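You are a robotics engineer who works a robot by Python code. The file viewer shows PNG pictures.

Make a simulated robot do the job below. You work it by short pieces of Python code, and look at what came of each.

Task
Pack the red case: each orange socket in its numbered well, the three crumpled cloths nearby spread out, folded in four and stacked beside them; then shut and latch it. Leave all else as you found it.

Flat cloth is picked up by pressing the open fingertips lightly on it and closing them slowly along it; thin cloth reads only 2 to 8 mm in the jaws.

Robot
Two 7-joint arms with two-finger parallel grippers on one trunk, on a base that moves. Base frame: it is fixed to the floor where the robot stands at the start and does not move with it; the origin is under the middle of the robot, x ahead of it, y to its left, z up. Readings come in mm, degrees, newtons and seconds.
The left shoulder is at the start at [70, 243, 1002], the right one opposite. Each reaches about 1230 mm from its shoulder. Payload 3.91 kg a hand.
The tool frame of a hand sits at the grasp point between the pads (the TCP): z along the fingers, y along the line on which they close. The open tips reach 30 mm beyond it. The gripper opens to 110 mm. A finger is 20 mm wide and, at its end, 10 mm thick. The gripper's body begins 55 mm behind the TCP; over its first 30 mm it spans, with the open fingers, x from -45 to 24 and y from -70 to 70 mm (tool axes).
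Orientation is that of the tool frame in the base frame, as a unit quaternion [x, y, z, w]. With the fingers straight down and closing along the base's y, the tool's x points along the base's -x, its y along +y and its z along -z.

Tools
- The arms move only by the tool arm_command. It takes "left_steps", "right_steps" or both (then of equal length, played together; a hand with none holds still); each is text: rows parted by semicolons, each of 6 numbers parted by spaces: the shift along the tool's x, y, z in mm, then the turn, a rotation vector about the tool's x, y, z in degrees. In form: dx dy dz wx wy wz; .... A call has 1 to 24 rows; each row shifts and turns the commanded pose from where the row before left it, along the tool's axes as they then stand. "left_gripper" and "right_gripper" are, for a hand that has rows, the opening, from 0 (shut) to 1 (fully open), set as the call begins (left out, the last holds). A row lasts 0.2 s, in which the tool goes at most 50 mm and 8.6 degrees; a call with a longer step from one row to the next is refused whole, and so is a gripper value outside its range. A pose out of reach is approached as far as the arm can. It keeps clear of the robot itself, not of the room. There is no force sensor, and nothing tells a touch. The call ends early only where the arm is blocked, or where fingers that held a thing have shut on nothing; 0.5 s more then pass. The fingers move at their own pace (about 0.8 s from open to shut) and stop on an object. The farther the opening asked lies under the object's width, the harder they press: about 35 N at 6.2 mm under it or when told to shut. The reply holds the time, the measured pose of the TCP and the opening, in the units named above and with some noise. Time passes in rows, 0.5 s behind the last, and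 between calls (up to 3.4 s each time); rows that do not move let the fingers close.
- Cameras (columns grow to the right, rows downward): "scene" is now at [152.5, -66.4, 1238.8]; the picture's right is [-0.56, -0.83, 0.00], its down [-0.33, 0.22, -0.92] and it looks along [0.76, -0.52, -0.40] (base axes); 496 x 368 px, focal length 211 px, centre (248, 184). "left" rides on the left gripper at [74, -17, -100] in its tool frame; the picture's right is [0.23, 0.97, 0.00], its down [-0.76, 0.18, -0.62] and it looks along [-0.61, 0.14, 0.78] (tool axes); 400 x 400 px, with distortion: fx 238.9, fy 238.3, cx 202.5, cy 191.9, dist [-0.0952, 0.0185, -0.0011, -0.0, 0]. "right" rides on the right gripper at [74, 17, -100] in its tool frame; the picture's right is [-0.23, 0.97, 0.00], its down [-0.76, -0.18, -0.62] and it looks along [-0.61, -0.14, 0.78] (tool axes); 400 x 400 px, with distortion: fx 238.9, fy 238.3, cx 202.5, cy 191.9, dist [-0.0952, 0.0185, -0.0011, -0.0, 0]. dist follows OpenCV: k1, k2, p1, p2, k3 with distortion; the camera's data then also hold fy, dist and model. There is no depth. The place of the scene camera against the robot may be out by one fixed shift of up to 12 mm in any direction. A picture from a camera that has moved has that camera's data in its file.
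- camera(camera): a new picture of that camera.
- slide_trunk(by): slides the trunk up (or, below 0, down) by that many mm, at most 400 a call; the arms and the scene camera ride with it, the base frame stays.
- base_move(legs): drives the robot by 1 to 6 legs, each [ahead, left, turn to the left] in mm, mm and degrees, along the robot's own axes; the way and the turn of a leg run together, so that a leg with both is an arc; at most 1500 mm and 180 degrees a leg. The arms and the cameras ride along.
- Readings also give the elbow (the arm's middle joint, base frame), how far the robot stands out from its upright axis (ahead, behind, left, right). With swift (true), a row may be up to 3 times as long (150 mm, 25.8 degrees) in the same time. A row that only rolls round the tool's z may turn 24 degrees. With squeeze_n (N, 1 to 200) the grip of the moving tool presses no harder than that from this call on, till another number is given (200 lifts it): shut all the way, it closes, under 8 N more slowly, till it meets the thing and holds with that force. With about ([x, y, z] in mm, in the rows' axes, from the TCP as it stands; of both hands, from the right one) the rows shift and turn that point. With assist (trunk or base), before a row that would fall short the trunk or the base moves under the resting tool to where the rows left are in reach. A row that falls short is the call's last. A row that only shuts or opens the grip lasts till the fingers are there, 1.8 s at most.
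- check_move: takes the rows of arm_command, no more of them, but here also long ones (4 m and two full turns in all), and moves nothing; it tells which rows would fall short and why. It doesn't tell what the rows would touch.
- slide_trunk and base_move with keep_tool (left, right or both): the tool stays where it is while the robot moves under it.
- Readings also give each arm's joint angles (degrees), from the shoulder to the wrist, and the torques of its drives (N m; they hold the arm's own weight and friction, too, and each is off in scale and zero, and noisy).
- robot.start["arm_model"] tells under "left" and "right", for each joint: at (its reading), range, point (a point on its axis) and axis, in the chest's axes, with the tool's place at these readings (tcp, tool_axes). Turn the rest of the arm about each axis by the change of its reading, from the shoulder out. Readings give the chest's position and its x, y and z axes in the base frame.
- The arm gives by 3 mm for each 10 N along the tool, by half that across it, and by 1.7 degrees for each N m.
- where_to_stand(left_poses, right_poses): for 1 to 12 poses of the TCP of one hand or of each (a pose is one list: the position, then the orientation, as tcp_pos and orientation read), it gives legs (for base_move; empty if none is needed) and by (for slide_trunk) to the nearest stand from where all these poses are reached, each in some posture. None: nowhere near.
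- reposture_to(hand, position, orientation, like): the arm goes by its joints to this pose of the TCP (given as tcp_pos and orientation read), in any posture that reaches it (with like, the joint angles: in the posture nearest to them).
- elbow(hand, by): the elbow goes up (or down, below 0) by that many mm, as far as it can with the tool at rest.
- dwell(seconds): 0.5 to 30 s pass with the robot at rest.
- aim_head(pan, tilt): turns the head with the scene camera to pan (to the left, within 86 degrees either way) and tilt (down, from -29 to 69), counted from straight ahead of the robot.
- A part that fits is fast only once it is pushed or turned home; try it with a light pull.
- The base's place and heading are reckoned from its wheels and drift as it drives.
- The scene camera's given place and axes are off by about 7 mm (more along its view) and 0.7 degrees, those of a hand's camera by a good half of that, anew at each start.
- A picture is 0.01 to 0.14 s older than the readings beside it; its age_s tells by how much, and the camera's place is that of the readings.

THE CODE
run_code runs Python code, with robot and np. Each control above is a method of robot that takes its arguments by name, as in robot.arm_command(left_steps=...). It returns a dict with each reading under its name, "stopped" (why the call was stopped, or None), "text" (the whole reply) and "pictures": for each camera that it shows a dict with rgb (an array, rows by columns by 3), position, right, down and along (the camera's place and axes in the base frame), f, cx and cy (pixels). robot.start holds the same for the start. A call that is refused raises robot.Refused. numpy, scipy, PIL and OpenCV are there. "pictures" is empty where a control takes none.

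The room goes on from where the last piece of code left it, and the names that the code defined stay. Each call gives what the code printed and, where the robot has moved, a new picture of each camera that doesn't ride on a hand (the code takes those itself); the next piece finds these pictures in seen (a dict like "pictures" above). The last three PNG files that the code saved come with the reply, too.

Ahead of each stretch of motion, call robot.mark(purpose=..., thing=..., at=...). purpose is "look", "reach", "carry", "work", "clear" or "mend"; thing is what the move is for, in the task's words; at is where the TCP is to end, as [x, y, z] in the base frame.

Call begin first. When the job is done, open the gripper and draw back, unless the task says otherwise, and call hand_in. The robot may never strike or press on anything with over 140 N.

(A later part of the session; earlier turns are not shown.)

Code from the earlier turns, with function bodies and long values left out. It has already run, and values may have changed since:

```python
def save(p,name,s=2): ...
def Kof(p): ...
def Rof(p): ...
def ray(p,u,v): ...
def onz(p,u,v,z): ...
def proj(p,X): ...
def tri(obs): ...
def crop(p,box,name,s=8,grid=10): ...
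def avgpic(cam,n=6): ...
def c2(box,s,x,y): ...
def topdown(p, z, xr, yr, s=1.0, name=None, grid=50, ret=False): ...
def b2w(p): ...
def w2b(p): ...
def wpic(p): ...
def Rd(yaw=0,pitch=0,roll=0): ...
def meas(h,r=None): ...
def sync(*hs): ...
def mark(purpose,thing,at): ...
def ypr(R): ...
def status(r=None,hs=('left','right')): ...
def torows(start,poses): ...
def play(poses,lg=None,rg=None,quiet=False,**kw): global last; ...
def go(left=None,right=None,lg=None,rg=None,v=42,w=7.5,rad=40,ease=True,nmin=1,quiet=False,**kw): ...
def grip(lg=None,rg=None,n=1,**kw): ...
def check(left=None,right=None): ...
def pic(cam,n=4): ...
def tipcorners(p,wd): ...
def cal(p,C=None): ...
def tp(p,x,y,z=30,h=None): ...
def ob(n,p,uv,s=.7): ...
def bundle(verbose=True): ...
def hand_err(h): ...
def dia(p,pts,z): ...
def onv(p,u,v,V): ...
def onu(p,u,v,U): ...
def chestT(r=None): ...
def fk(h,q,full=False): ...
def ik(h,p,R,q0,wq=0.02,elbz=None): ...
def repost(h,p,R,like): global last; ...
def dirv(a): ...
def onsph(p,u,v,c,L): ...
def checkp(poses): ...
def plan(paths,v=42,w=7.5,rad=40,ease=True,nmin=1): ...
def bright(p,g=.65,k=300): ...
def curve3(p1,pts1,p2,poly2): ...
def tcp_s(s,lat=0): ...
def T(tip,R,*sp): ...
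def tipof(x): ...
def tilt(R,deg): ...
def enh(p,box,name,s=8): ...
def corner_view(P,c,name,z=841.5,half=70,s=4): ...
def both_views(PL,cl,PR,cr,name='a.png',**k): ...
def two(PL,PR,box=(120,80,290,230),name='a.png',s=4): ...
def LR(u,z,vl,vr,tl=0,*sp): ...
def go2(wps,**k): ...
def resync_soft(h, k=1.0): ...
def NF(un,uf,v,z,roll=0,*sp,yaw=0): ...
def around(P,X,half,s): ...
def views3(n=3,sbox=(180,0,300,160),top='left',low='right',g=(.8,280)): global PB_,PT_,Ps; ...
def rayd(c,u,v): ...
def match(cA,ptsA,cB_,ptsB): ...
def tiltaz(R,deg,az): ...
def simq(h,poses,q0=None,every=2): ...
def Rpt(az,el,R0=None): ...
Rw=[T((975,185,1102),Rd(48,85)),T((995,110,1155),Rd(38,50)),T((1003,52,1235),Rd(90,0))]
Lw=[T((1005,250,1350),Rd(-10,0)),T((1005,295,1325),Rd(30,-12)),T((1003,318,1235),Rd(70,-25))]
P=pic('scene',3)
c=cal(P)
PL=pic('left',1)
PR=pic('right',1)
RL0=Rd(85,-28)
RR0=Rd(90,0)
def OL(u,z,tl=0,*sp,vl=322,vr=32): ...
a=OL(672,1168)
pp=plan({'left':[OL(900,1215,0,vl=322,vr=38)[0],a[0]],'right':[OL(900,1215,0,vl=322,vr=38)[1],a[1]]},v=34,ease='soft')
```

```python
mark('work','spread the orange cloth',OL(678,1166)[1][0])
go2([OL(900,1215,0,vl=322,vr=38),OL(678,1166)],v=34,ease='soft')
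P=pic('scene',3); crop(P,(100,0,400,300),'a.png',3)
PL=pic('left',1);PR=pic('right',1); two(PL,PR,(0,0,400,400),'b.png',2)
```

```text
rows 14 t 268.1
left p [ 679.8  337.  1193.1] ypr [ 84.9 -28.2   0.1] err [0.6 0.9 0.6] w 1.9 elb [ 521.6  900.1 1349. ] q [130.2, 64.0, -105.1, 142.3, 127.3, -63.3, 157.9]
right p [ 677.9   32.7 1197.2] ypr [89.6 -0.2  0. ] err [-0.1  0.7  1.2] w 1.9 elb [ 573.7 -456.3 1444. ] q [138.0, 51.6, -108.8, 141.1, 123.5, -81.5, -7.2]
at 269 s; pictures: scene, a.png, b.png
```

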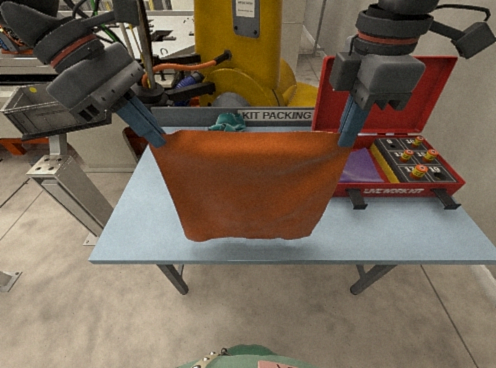

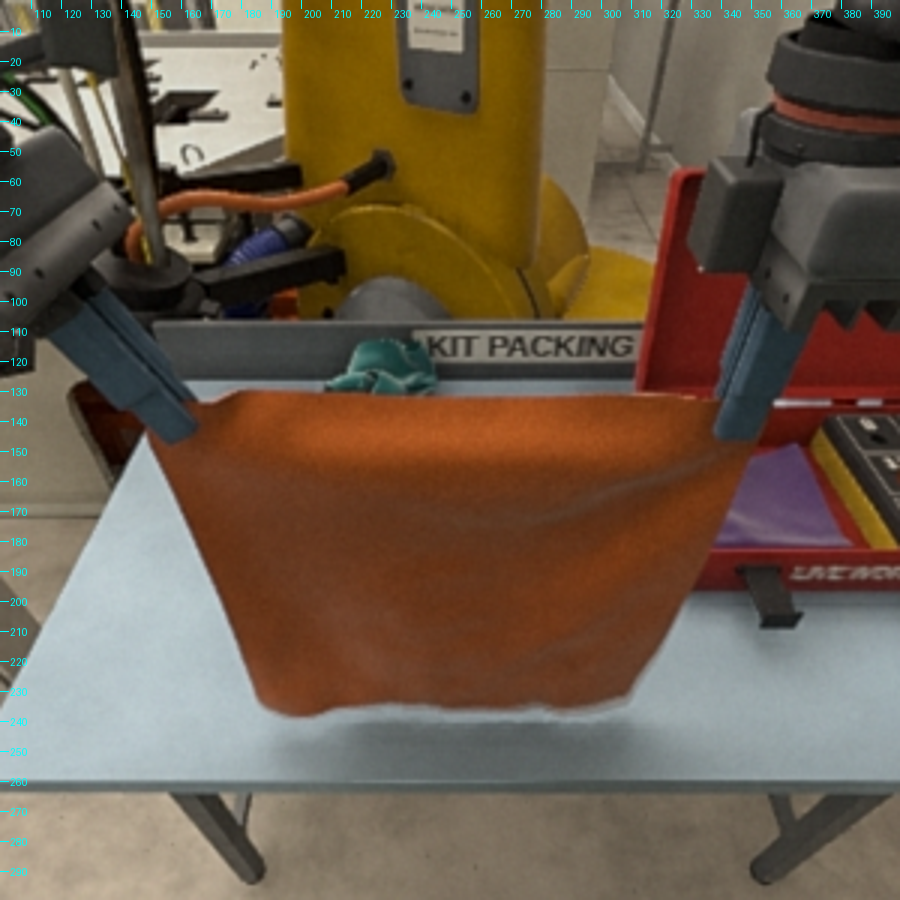

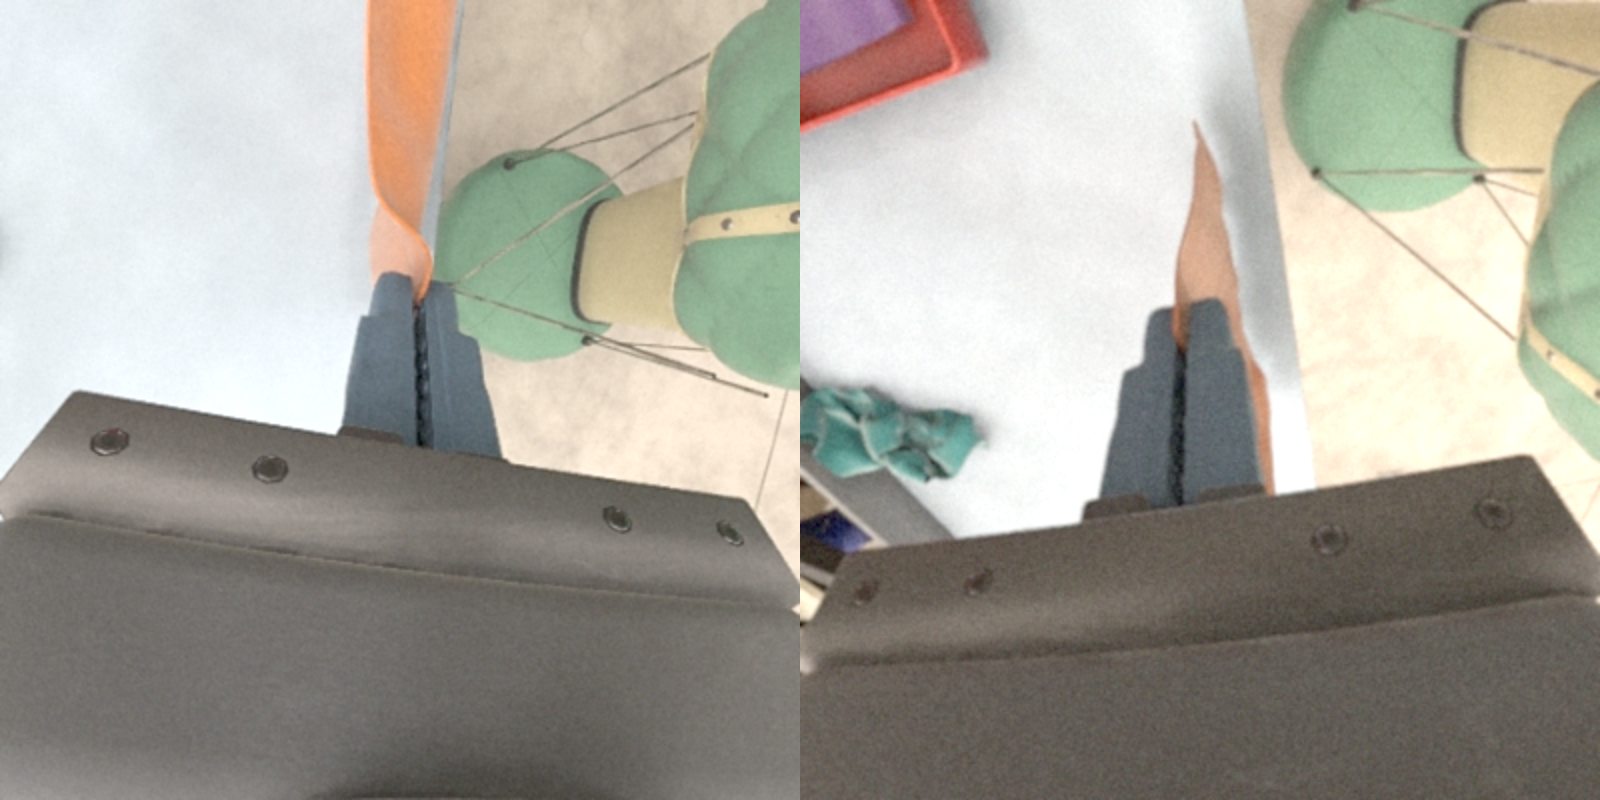

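```python
P=pic('scene',2); c=cal(P)
print(np.round(onu(c,186,235,678)),np.round(onu(c,308,233,678)))
wps=[OL(704,1150,-2,16),OL(745,1116,-5,26),OL(854,1002,-14,30),OL(960,893,-20,30),OL(1000,854,-22,16)]
pp=plan({'left':[w[0] for w in wps],'right':[w[1] for w in wps]},rad=25); print(len(pp['left'])); checkp(pp)
mark('work','spread the orange cloth',wps[-1][1][0])
play(pp)
P=pic('scene',3); topdown(cal(P),841,(640,1100),(-60,420),2,'a.png',50)
PL=pic('left',1);PR=pic('right',1); two(PL,PR,(0,0,400,300),'b.png',2)
```

```text
[678. 351. 863.] [678.  27. 873.]
20
every row is in reach
rows 20 t 274.6
left p [1010.1  336.   878.6] ypr [ 96.5 -27.9  24.8] err [-1.  -0.   0.5] w 1.9 elb [ 739.4  762.6 1210. ] q [95.7, 41.2, -113.6, 93.4, 132.3, -66.4, 125.4]
right p [1010.8   31.8  883. ] ypr [89.8 -0.3 21.9] err [-0.4 -0.2  1.2] w 1.9 elb [ 780.  -326.5 1265. ] q [102.5, 33.8, -120.5, 93.8, 117.3, -79.3, -39.4]
at 275 s; pictures: scene, a.png, b.png
```

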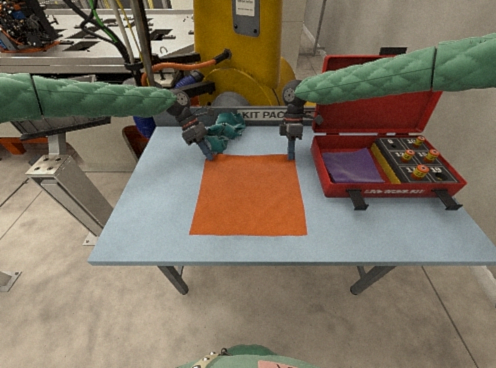

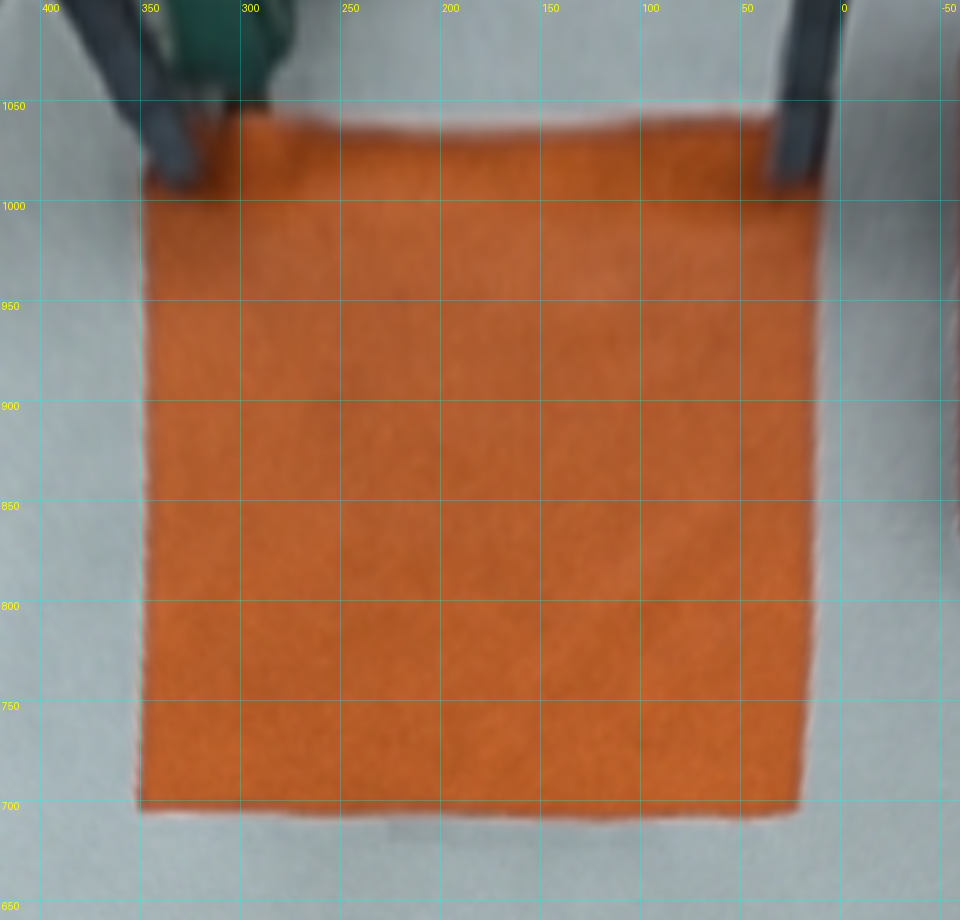

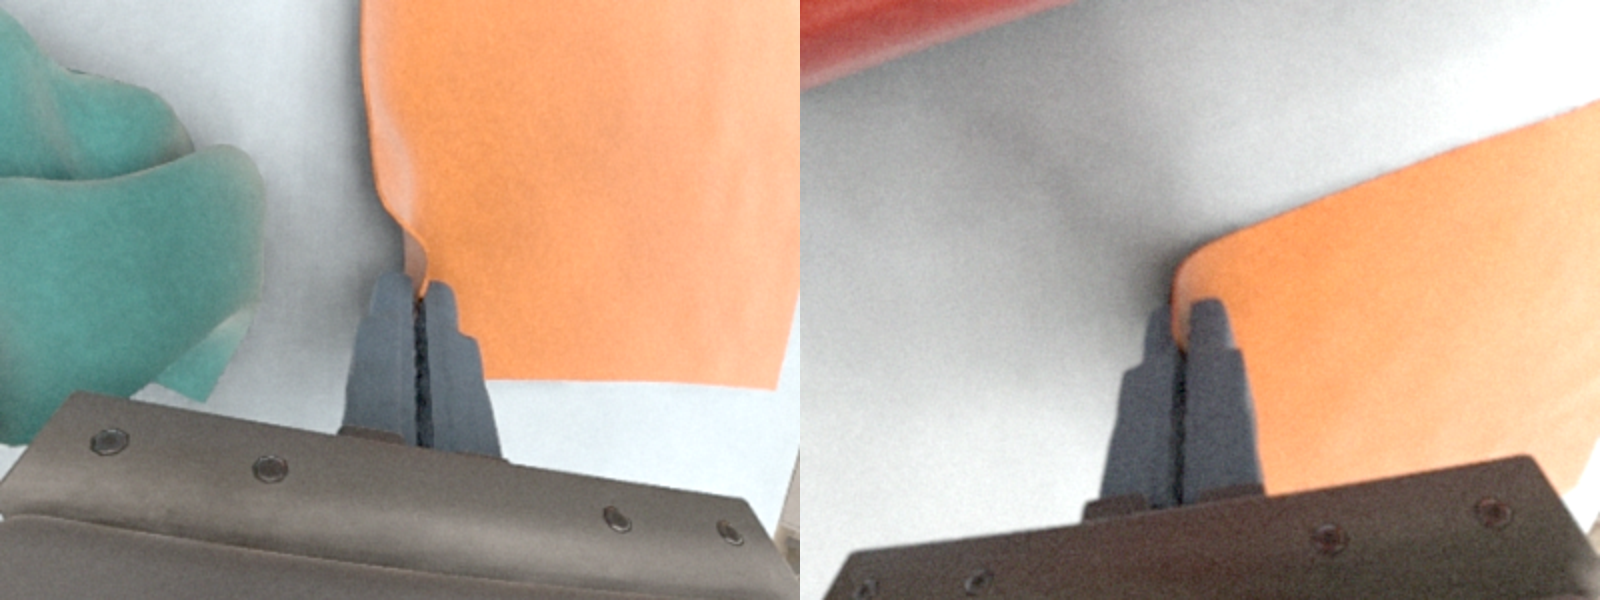

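```python
mark('clear','orange cloth',OL(1018,900,-18)[1][0])
go2([OL(1006,857,-22,4)],lg=26,rg=26,ease=False,nmin=2,quiet=True,squeeze_n=200)
Lp=[OL(1016,880,-20,14)[0],T((1000,318,935),tilt(Rd(75,-22),-12)),T((820,240,960),Rd(25,0)),T((709,186,905),Rd(0))]
Rp=[OL(1016,880,-20,14)[1],T((1018,45,930),tilt(Rd(80,0),-12)),T((1015,130,945),Rd(30,0)),T((1011,179,905),Rd(0))]
pp=plan({'left':Lp,'right':Rp}); print(len(pp['left'])); checkp(pp)
n=5
play({h:pp[h][:n] for h in pp},quiet=True)
mark('reach','middle line of the orange cloth',Rp[-1][0])
play({h:pp[h][n:] for h in pp},lg=52,rg=52)
P=pic('scene',3); topdown(cal(P),841,(640,1100),(-60,420),2,'a.png',50)
PL=pic('left',1);PR=pic('right',1); two(PL,PR,(0,0,400,300),'b.png',2)
```

```text
17
every row is in reach
rows 12 t 281.4
left p [709.3 186.3 935.7] ypr [ 0.1 -0.3  0. ] err [0.3 0.3 0.7] w 52.1 elb [ 792.2  634.2 1334. ] q [109.4, 25.4, -115.3, 136.3, 90.4, -66.1, 106.5]
right p [1011.7  178.2  936.1] ypr [-0.2 -0.4 -0.1] err [ 0.7 -0.8  1.1] w 52.1 elb [ 801.4 -218.3 1366. ] q [113.4, 21.0, -126.1, 100.3, 108.9, -60.9, 68.1]
at 281 s; pictures: scene, a.png, b.png
```

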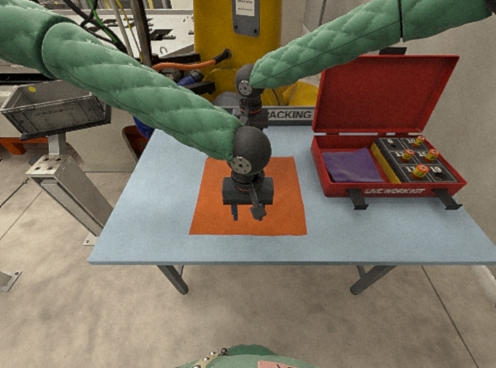

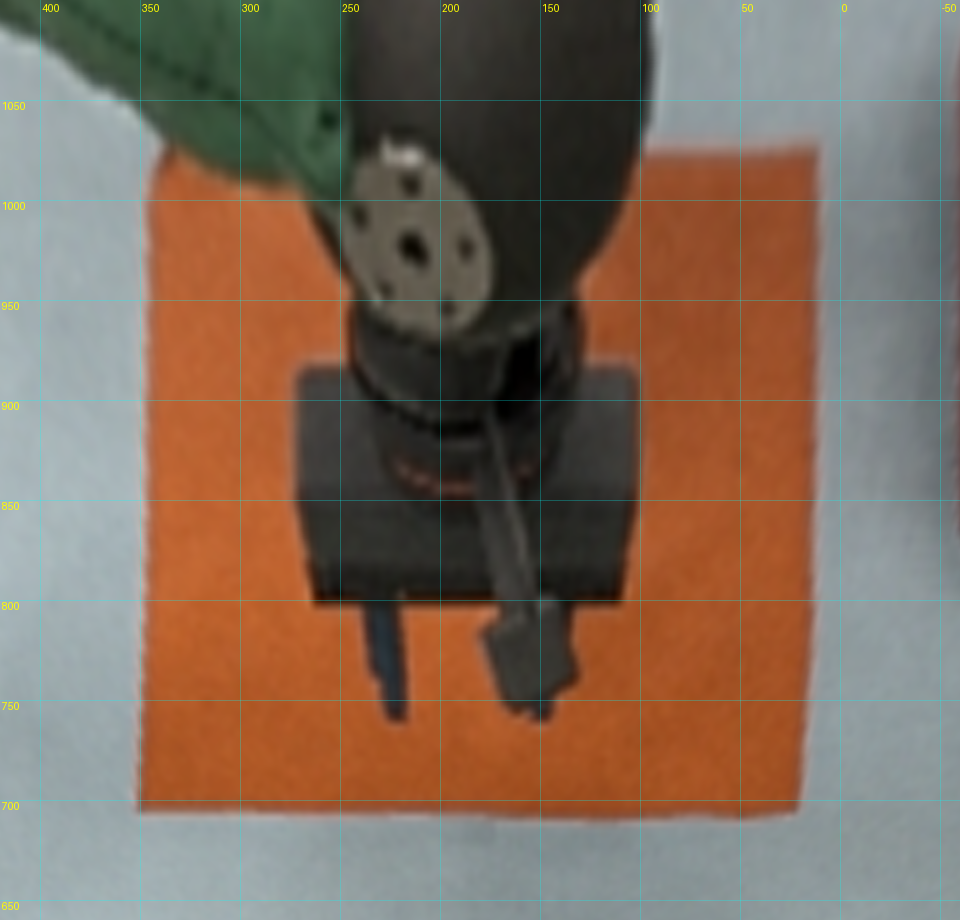

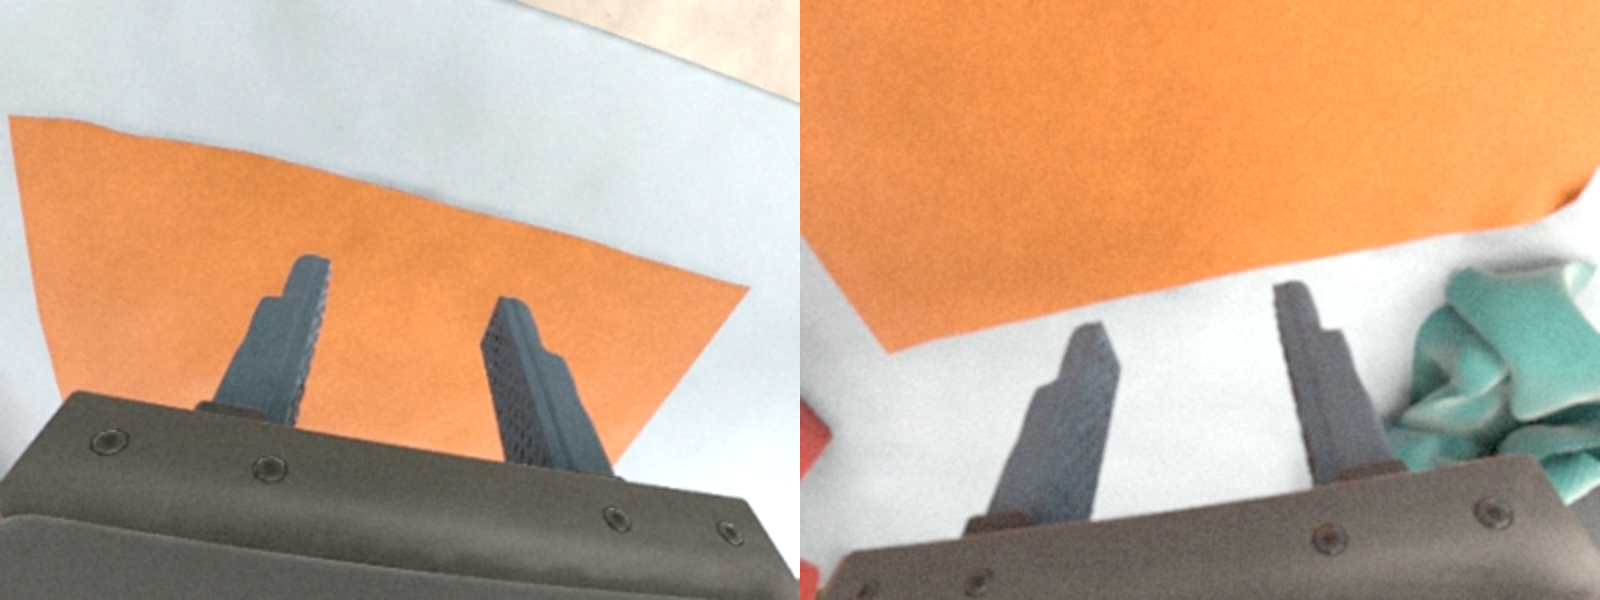

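```python
PL=pic('left',2);PR=pic('right',2)
cl,cr=cal(PL),cal(PR)
print('near R',onz(cl,4.5,57.5,841),'near L',onz(cl,375,143.5,841),'near mid',onz(cl,210,99,841))
print('far R',onz(cr,44.5,176,841),'far mid',onz(cr,200,141,841),'far L',onz(cr,385,103,841))
topdown(cr,841,(880,1100),(-20,400),2.5,'a.png',50)
topdown(cl,841,(660,860),(-20,400),2.5,'b.png',50)
crop(PR,(320,50,400,150),'c.png',8)
```

```text
near R [696.3  25.4 841. ] near L [696.7 352.2 841. ] near mid [695.5 189.  841. ]
far R [1029.2   15.   841. ] far mid [1029.3  177.3  841. ] far L [1028.1  336.8  841. ]
at 281 s; pictures: a.png, b.png, c.png
```

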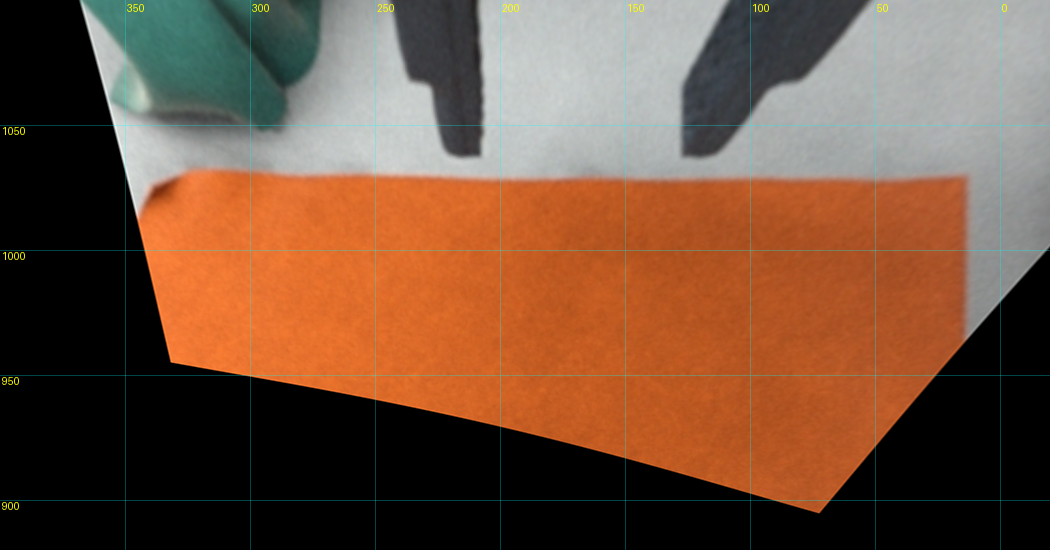

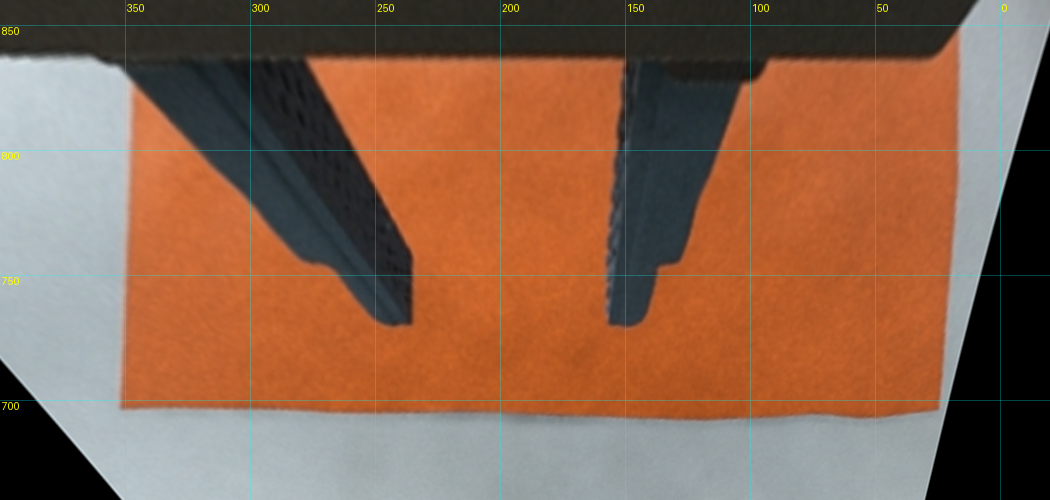

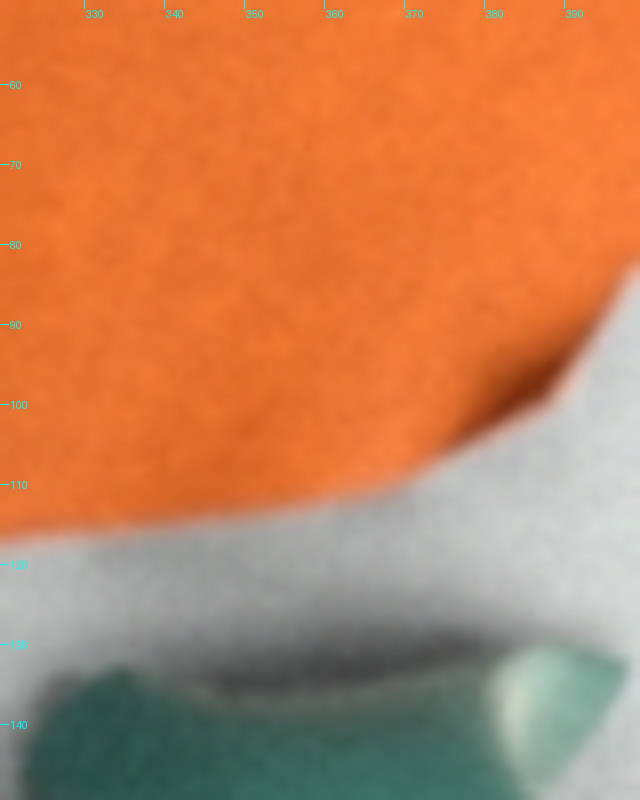

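```python
mark('reach','middle line of the orange cloth',[1014,180.5,869])
go(left=[T((710,186.5,855),Rd(0)),T((710,186.5,839),Rd(0),8)],right=[T((1014,180.5,855),Rd(0)),T((1014,180.5,839),Rd(0),8)],v=30,rad=0)
mark('work','fold the orange cloth',[1014,180.5,869])
grip(lg=0,rg=0,squeeze_n=25)
PL=pic('left',1);PR=pic('right',1); two(PL,PR,(0,0,400,300),'b.png',2)
```

```text
rows 5 t 282.7
left p [709.5 186.4 871.9] ypr [ 0.1 -0.3  0. ] err [-0.5 -0.1  2.9] w 52.1 elb [ 808.8  622.1 1289. ] q [104.1, 23.8, -119.5, 134.7, 82.4, -64.2, 108.8]
right p [1014.1  179.4  871.8] ypr [-0.1 -0.2 -0.1] err [ 0.1 -1.1  2.8] w 52.1 elb [ 818.8 -216.4 1313. ] q [107.0, 20.9, -125.3, 98.6, 103.0, -59.7, 70.0]
rows 1 t 285.2
left p [709.9 186.4 871.8] ypr [ 0.1 -0.4 -0.1] err [-0.1 -0.1  2.8] w 2.5 elb [ 808.8  622.1 1288. ] q [104.1, 23.9, -119.5, 134.7, 82.2, -64.2, 108.9]
right p [1014.7  180.   871.7] ypr [-0.3 -0.2  0. ] err [ 0.7 -0.5  2.7] w 2.5 elb [ 819.7 -216.5 1313. ] q [107.0, 20.9, -125.2, 98.6, 103.0, -59.8, 70.2]
at 285 s; pictures: scene, b.png
```

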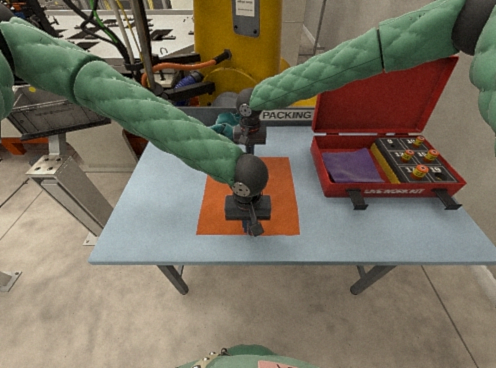

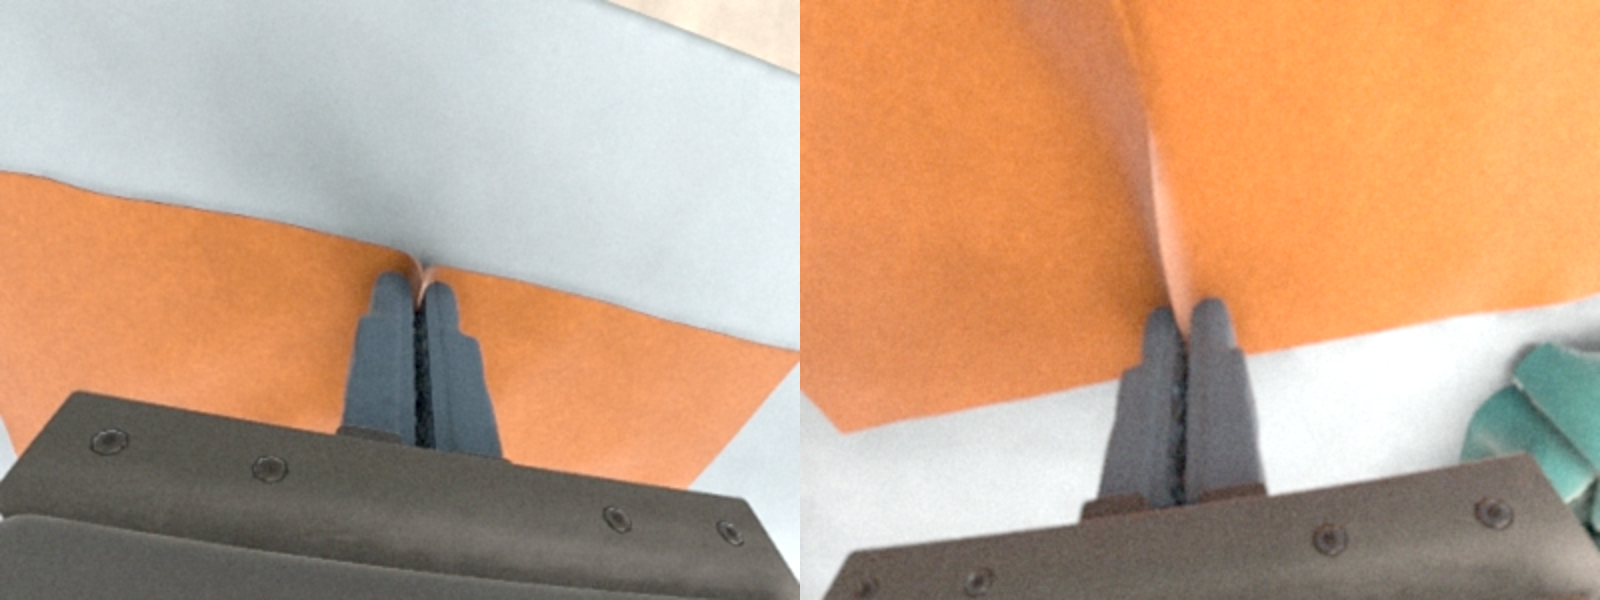

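```python
mark('work','fold the orange cloth',[1014,272,1045])
go2([(T((710,190,900),Rd(0)),T((1014,186,900),Rd(0))),NF(710,1014,225,985),NF(710,1014,272,1015)],v=30,ease='soft')
P=pic('scene',2); crop(P,(130,60,350,260),'a.png',4)
PL=pic('left',1);PR=pic('right',1); two(PL,PR,(0,0,400,300),'b.png',2)
```

```text
rows 11 t 288.6
left p [ 710.1  272.3 1045.4] ypr [-0.  -0.4 -0.1] err [0.1 0.3 0.4] w 2.5 elb [ 700.6  750.2 1385. ] q [119.2, 39.6, -111.0, 140.8, 103.2, -72.2, 94.6]
right p [1014.8  271.6 1046.1] ypr [-0.3 -0.3 -0.1] err [ 0.8 -0.4  1.1] w 2.5 elb [ 804.1 -163.2 1396. ] q [115.5, 15.4, -116.6, 94.4, 114.2, -70.5, 69.9]
at 289 s; pictures: scene, a.png, b.png
```

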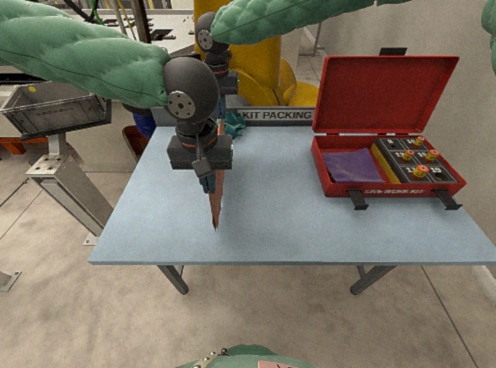

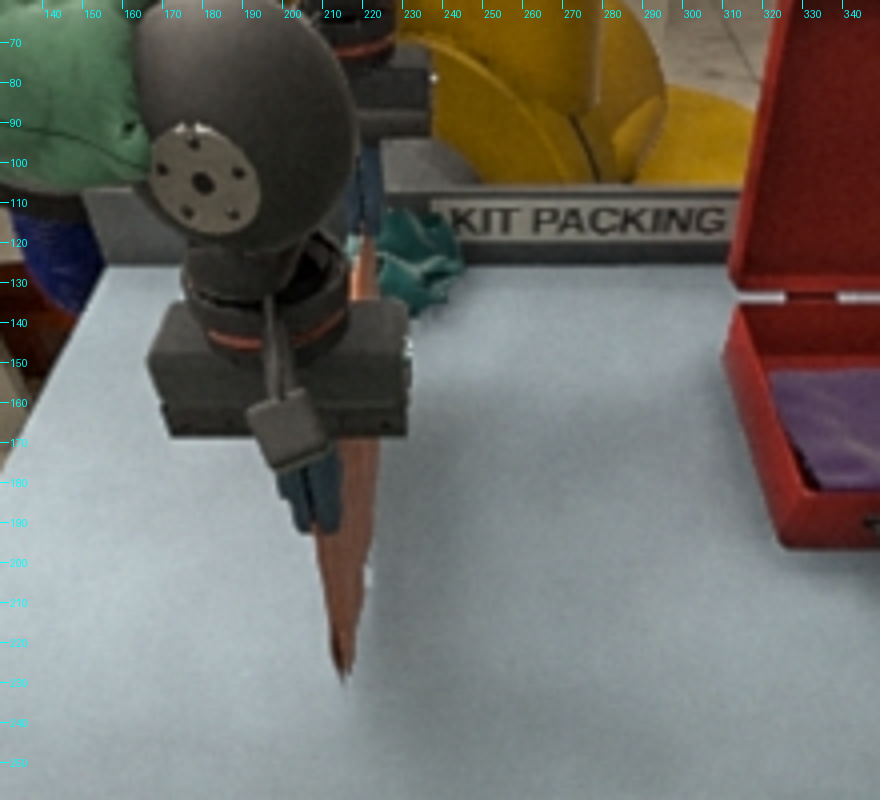

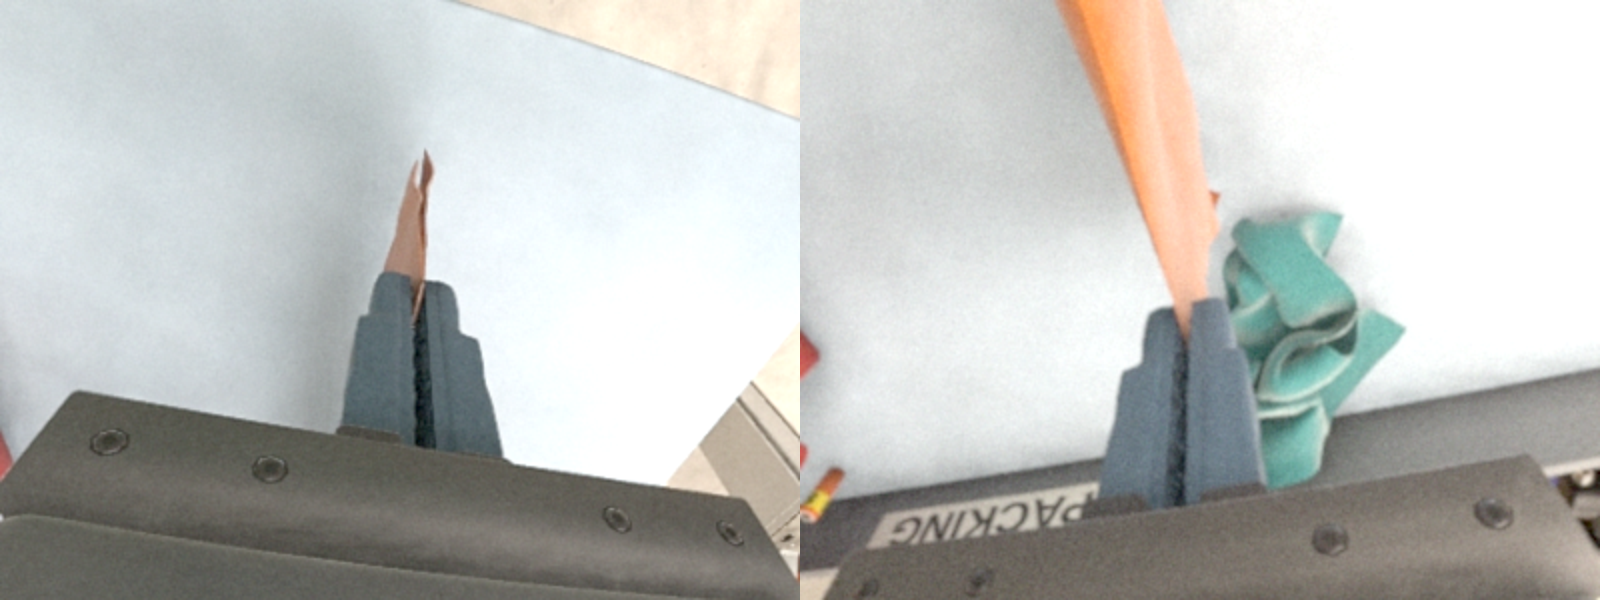

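```python
P=pic('scene',2);PL=pic('left',2)
print(tri([(cal(P),215,230),(cal(PL),213,75)]))
wps=[NF(710,1014,240,990,0,22),NF(710,1014,195,945,8,26),NF(710,1014,92,854,27,26)]
mark('work','fold the orange cloth',wps[-1][1][0])
go2(wps)
P=pic('scene',2); topdown(cal(P),843,(640,1100),(-20,340),2,'a.png',50)
PL=pic('left',1);PR=pic('right',1); two(PL,PR,(0,0,400,300),'b.png',2)
```

```text
(array([696. , 278.3, 860.5]), [2.2, 2.2])
rows 12 t 293.4
left p [710.2  77.4 881.2] ypr [-0.1  0.1 26.8] err [ 0.2 -1.   0.5] w 2.5 elb [ 833.9  391.3 1331. ] q [107.9, -1.0, -118.8, 118.9, 103.1, -81.4, 110.2]
right p [1014.1   77.   882.1] ypr [-0.2  0.1 26.9] err [ 0.1 -1.4  1.4] w 2.5 elb [ 739.7 -392.1 1241. ] q [100.1, 42.2, -117.0, 104.3, 109.8, -46.0, 50.8]
at 294 s; pictures: scene, a.png, b.png
```

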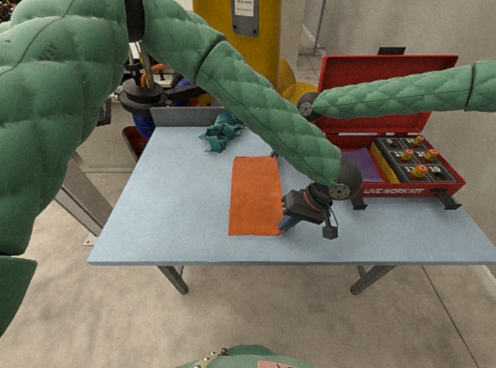

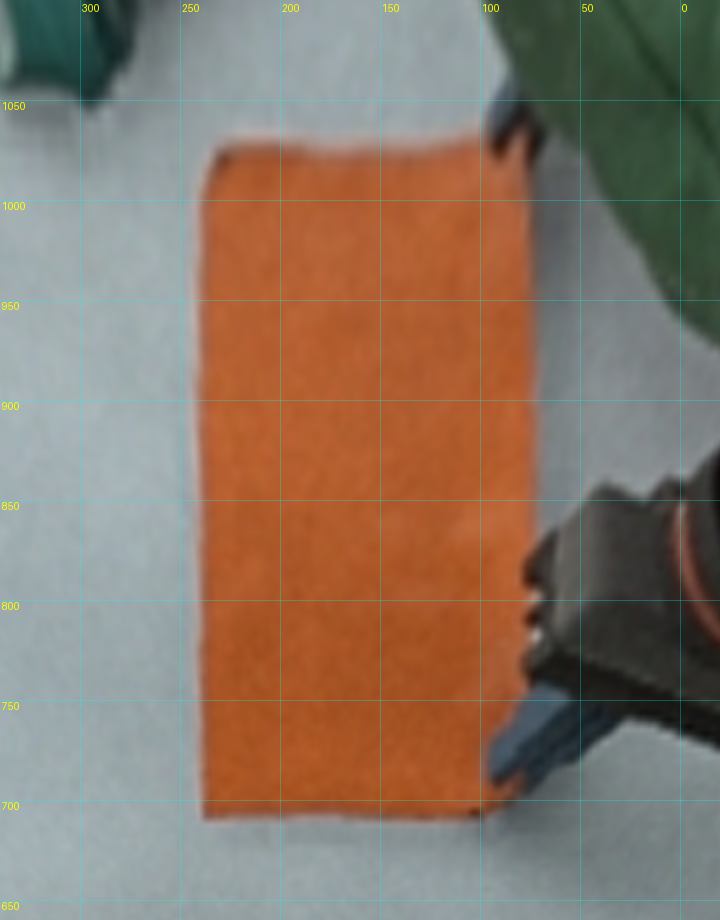

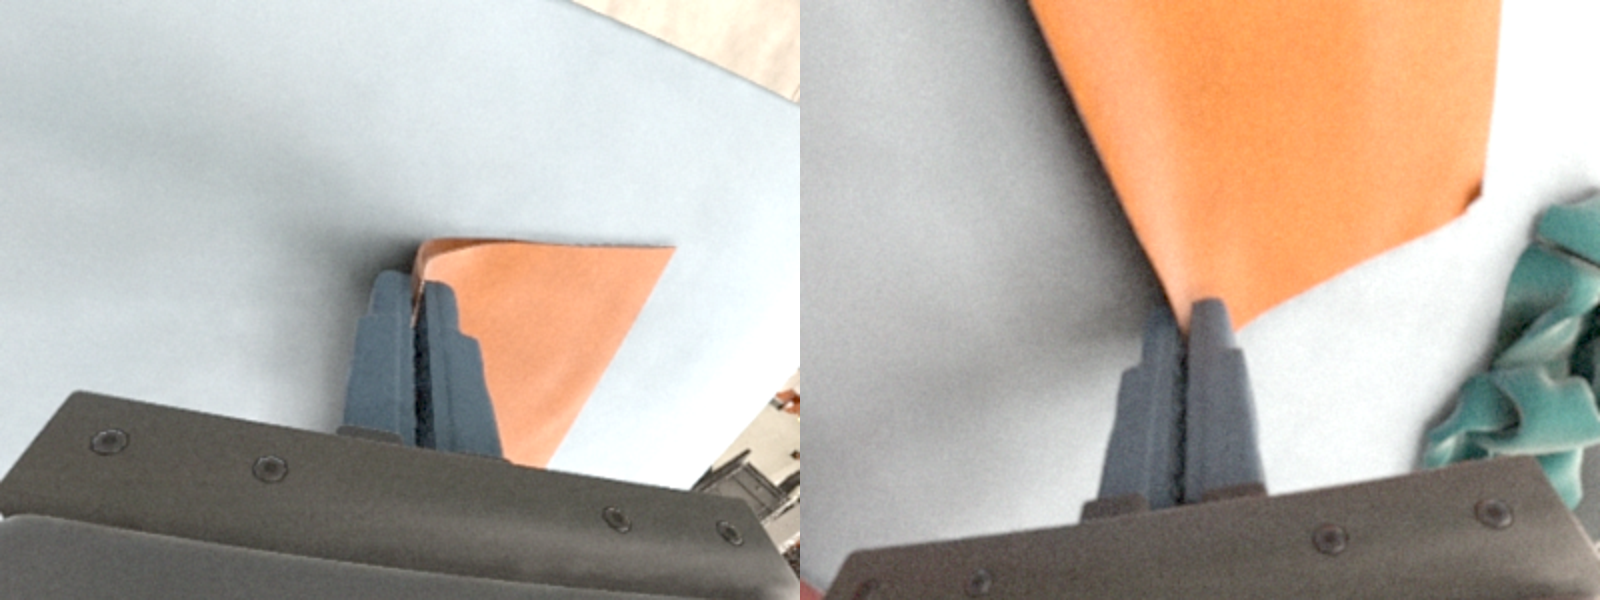

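```python
mark('clear','orange cloth',NF(710,1014,66,895,20)[1][0])
grip(lg=26,rg=26,squeeze_n=200)
Lp=[NF(710,1014,68,858,27,14)[0],NF(710,1014,66,895,20,30)[0],T((740,150,930),Rd(-30,0,5)),T((820,221,920),Rd(-82)),T((862,221,893),Rd(-90))]
Rp=[NF(710,1014,68,858,27,14)[1],NF(710,1014,66,895,20,30)[1],T((1005,70,925),Rd(25,0,5)),T((930,80,920),Rd(78)),T((862,89,893),Rd(90))]
pp=plan({'left':Lp,'right':Rp},rad=20); print(len(pp['left'])); checkp(pp)
n=5
play({h:pp[h][:n] for h in pp},quiet=True)
mark('reach','middle of the folded orange cloth',Rp[-1][0])
play({h:pp[h][n:] for h in pp},lg=60,rg=60)
P=pic('scene',2); topdown(cal(P),843,(640,1100),(-20,340),2,'a.png',50)
PL=pic('left',2);PR=pic('right',2); two(PL,PR,(0,0,400,300),'b.png',2)
```

```text
rows 1 t 294.1
left p [710.5  77.7 881.6] ypr [-0.   0.  26.9] err [ 0.5 -0.7  0.9] w 25.7 elb [ 833.9  391.3 1332. ] q [107.9, -1.0, -118.8, 118.9, 103.2, -81.5, 110.1]
right p [1014.    77.3  881.3] ypr [-0.2 -0.  27. ] err [-0.  -1.1  0.6] w 25.7 elb [ 739.7 -392.1 1240. ] q [100.0, 42.2, -117.0, 104.3, 109.8, -46.0, 50.8]
18
every row is in reach
rows 13 t 300.0
left p [861.9 220.9 923.9] ypr [-89.9   0.1  -0.3] err [-0.1 -0.1  0.9] w 59.5 elb [ 777.4  686.4 1291. ] q [105.1, 31.5, -114.1, 120.8, 92.9, -69.6, -4.3]
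right p [862.4  88.3 923.9] ypr [89.6  0.2 -0.1] err [ 0.4 -0.7  0.9] w 59.5 elb [ 746.4 -362.7 1311. ] q [109.3, 38.3, -119.8, 123.9, 92.7, -67.1, -7.9]
at 300 s; pictures: scene, a.png, b.png
```

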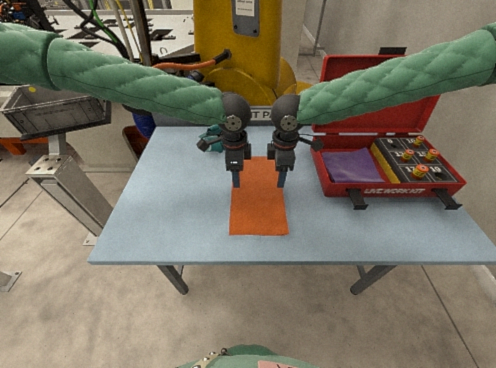

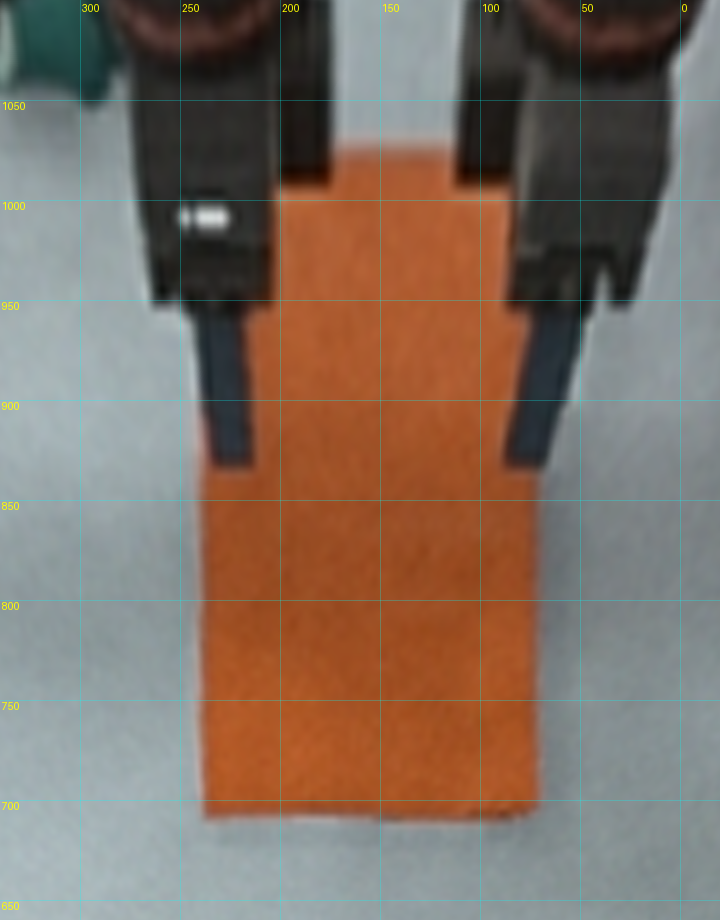

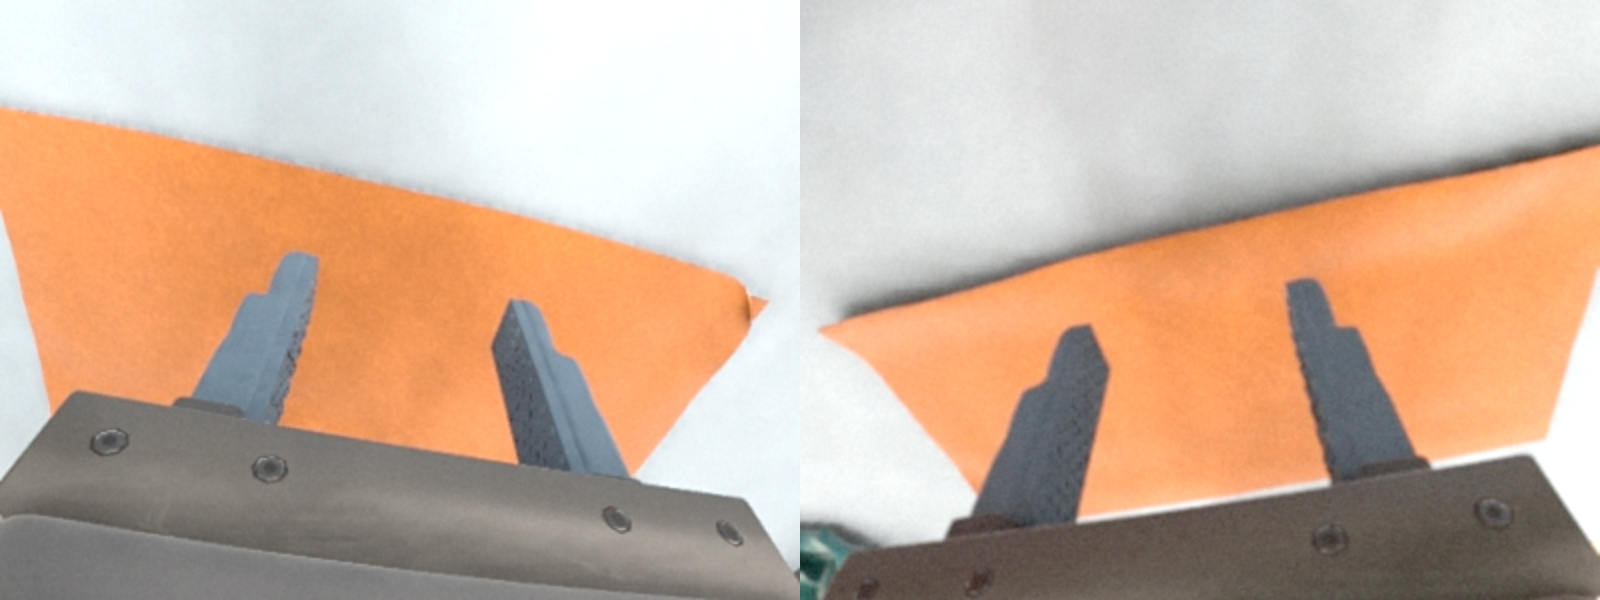

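```python
cl,cr=cal(PL),cal(PR)
print('L: far corner',onz(cl,384,150,841),'near end',onz(cl,2,105,843),onz(cl,24,200,843),'edge',onz(cl,200,93,842))
print('R: far crease corner',onz(cr,9,165,847),'near',onz(cr,373,220,842),onz(cr,397,135,843),'edge',onz(cr,200,112,845))
crop(PL,(330,110,400,190),'c.png',8)
```

```text
L: far corner [1028.   232.1  841. ] near end [698.3 197.5 843. ] [692.9  90.8 843. ] edge [854.1 239.1 842. ]
R: far crease corner [1033.5   77.6  847. ] near [692.7 240.2 842. ] [696.2 130.4 843. ] edge [855.8  74.7 845. ]
at 300 s; pictures: c.png
```

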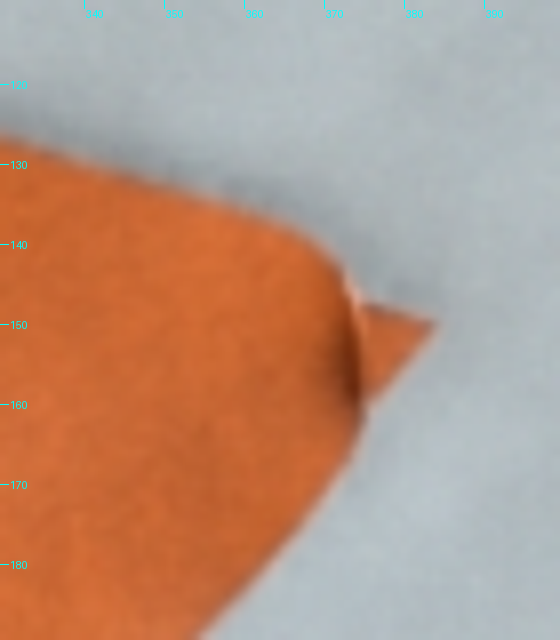

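```python
mark('reach','middle of the folded orange cloth',[862,89,870])
go2([LR(862,858,220,89),LR(862,840,220,89,0,8)],v=25,rad=0,quiet=True)
mark('work','fold the orange cloth',[862,89,870])
grip(lg=0,rg=0,squeeze_n=25)
PL=pic('left',1);PR=pic('right',1); two(PL,PR,(0,0,400,300),'b.png',2)
```

```text
rows 1 t 304.3
left p [862.2 219.7 873. ] ypr [-89.8   0.2   0.1] err [ 0.2 -0.3  3. ] w 5.6 elb [ 788.5  678.  1264. ] q [101.7, 30.4, -116.6, 119.6, 88.1, -66.9, -2.9]
right p [862.7  88.6 871.9] ypr [89.6  0.3  0.1] err [ 0.7 -0.4  1.9] w 4.7 elb [ 759.5 -354.2 1283. ] q [105.4, 37.2, -122.0, 122.5, 88.2, -64.3, -6.8]
at 304 s; pictures: scene, b.png
```

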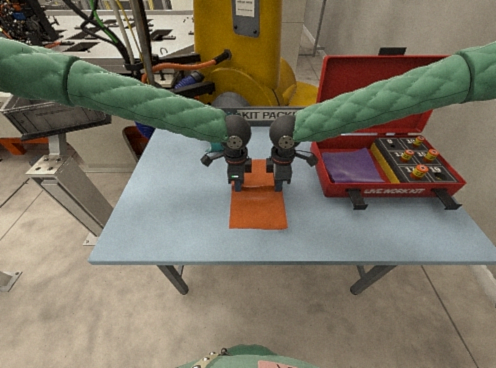

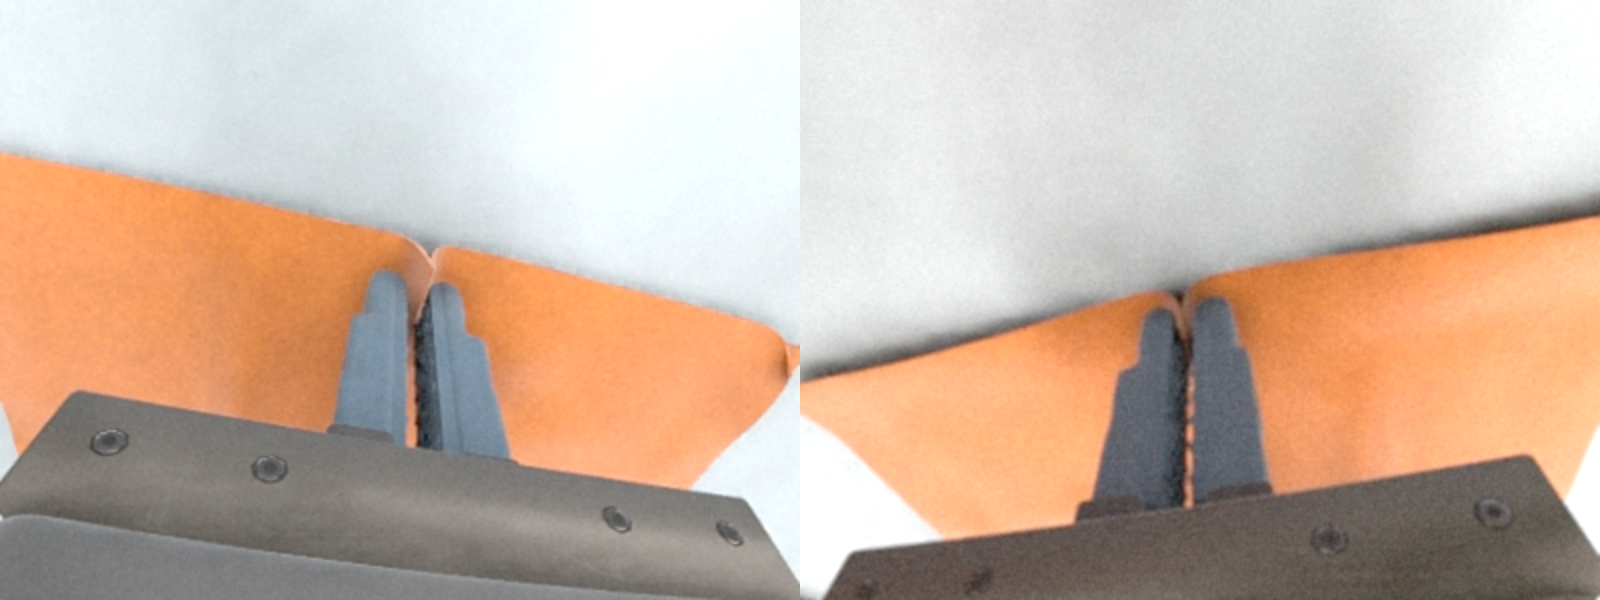

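```python
mark('carry','folded orange cloth',[900,19,1112])
go2([LR(862,960,215,84),LR(900,1082,150,19,5)],v=30,ease='soft')
P=pic('scene',2); crop(P,(200,60,420,260),'a.png',4)
PL=pic('left',1);PR=pic('right',1); two(PL,PR,(0,0,400,300),'b.png',2)
```

```text
rows 13 t 308.1
left p [ 897.3  150.5 1111.9] ypr [-90.    0.    4.6] err [-0.1  0.5  0. ] w 5.6 elb [ 769.2  636.  1390. ] q [115.5, 25.8, -104.1, 113.5, 105.1, -78.4, -6.7]
right p [ 896.9   19.2 1112.3] ypr [89.9 -0.  -4.8] err [-0.5  0.2  0.4] w 4.7 elb [ 658.8 -427.5 1382. ] q [122.8, 47.2, -113.6, 122.0, 104.2, -78.3, -19.9]
at 309 s; pictures: scene, a.png, b.png
```

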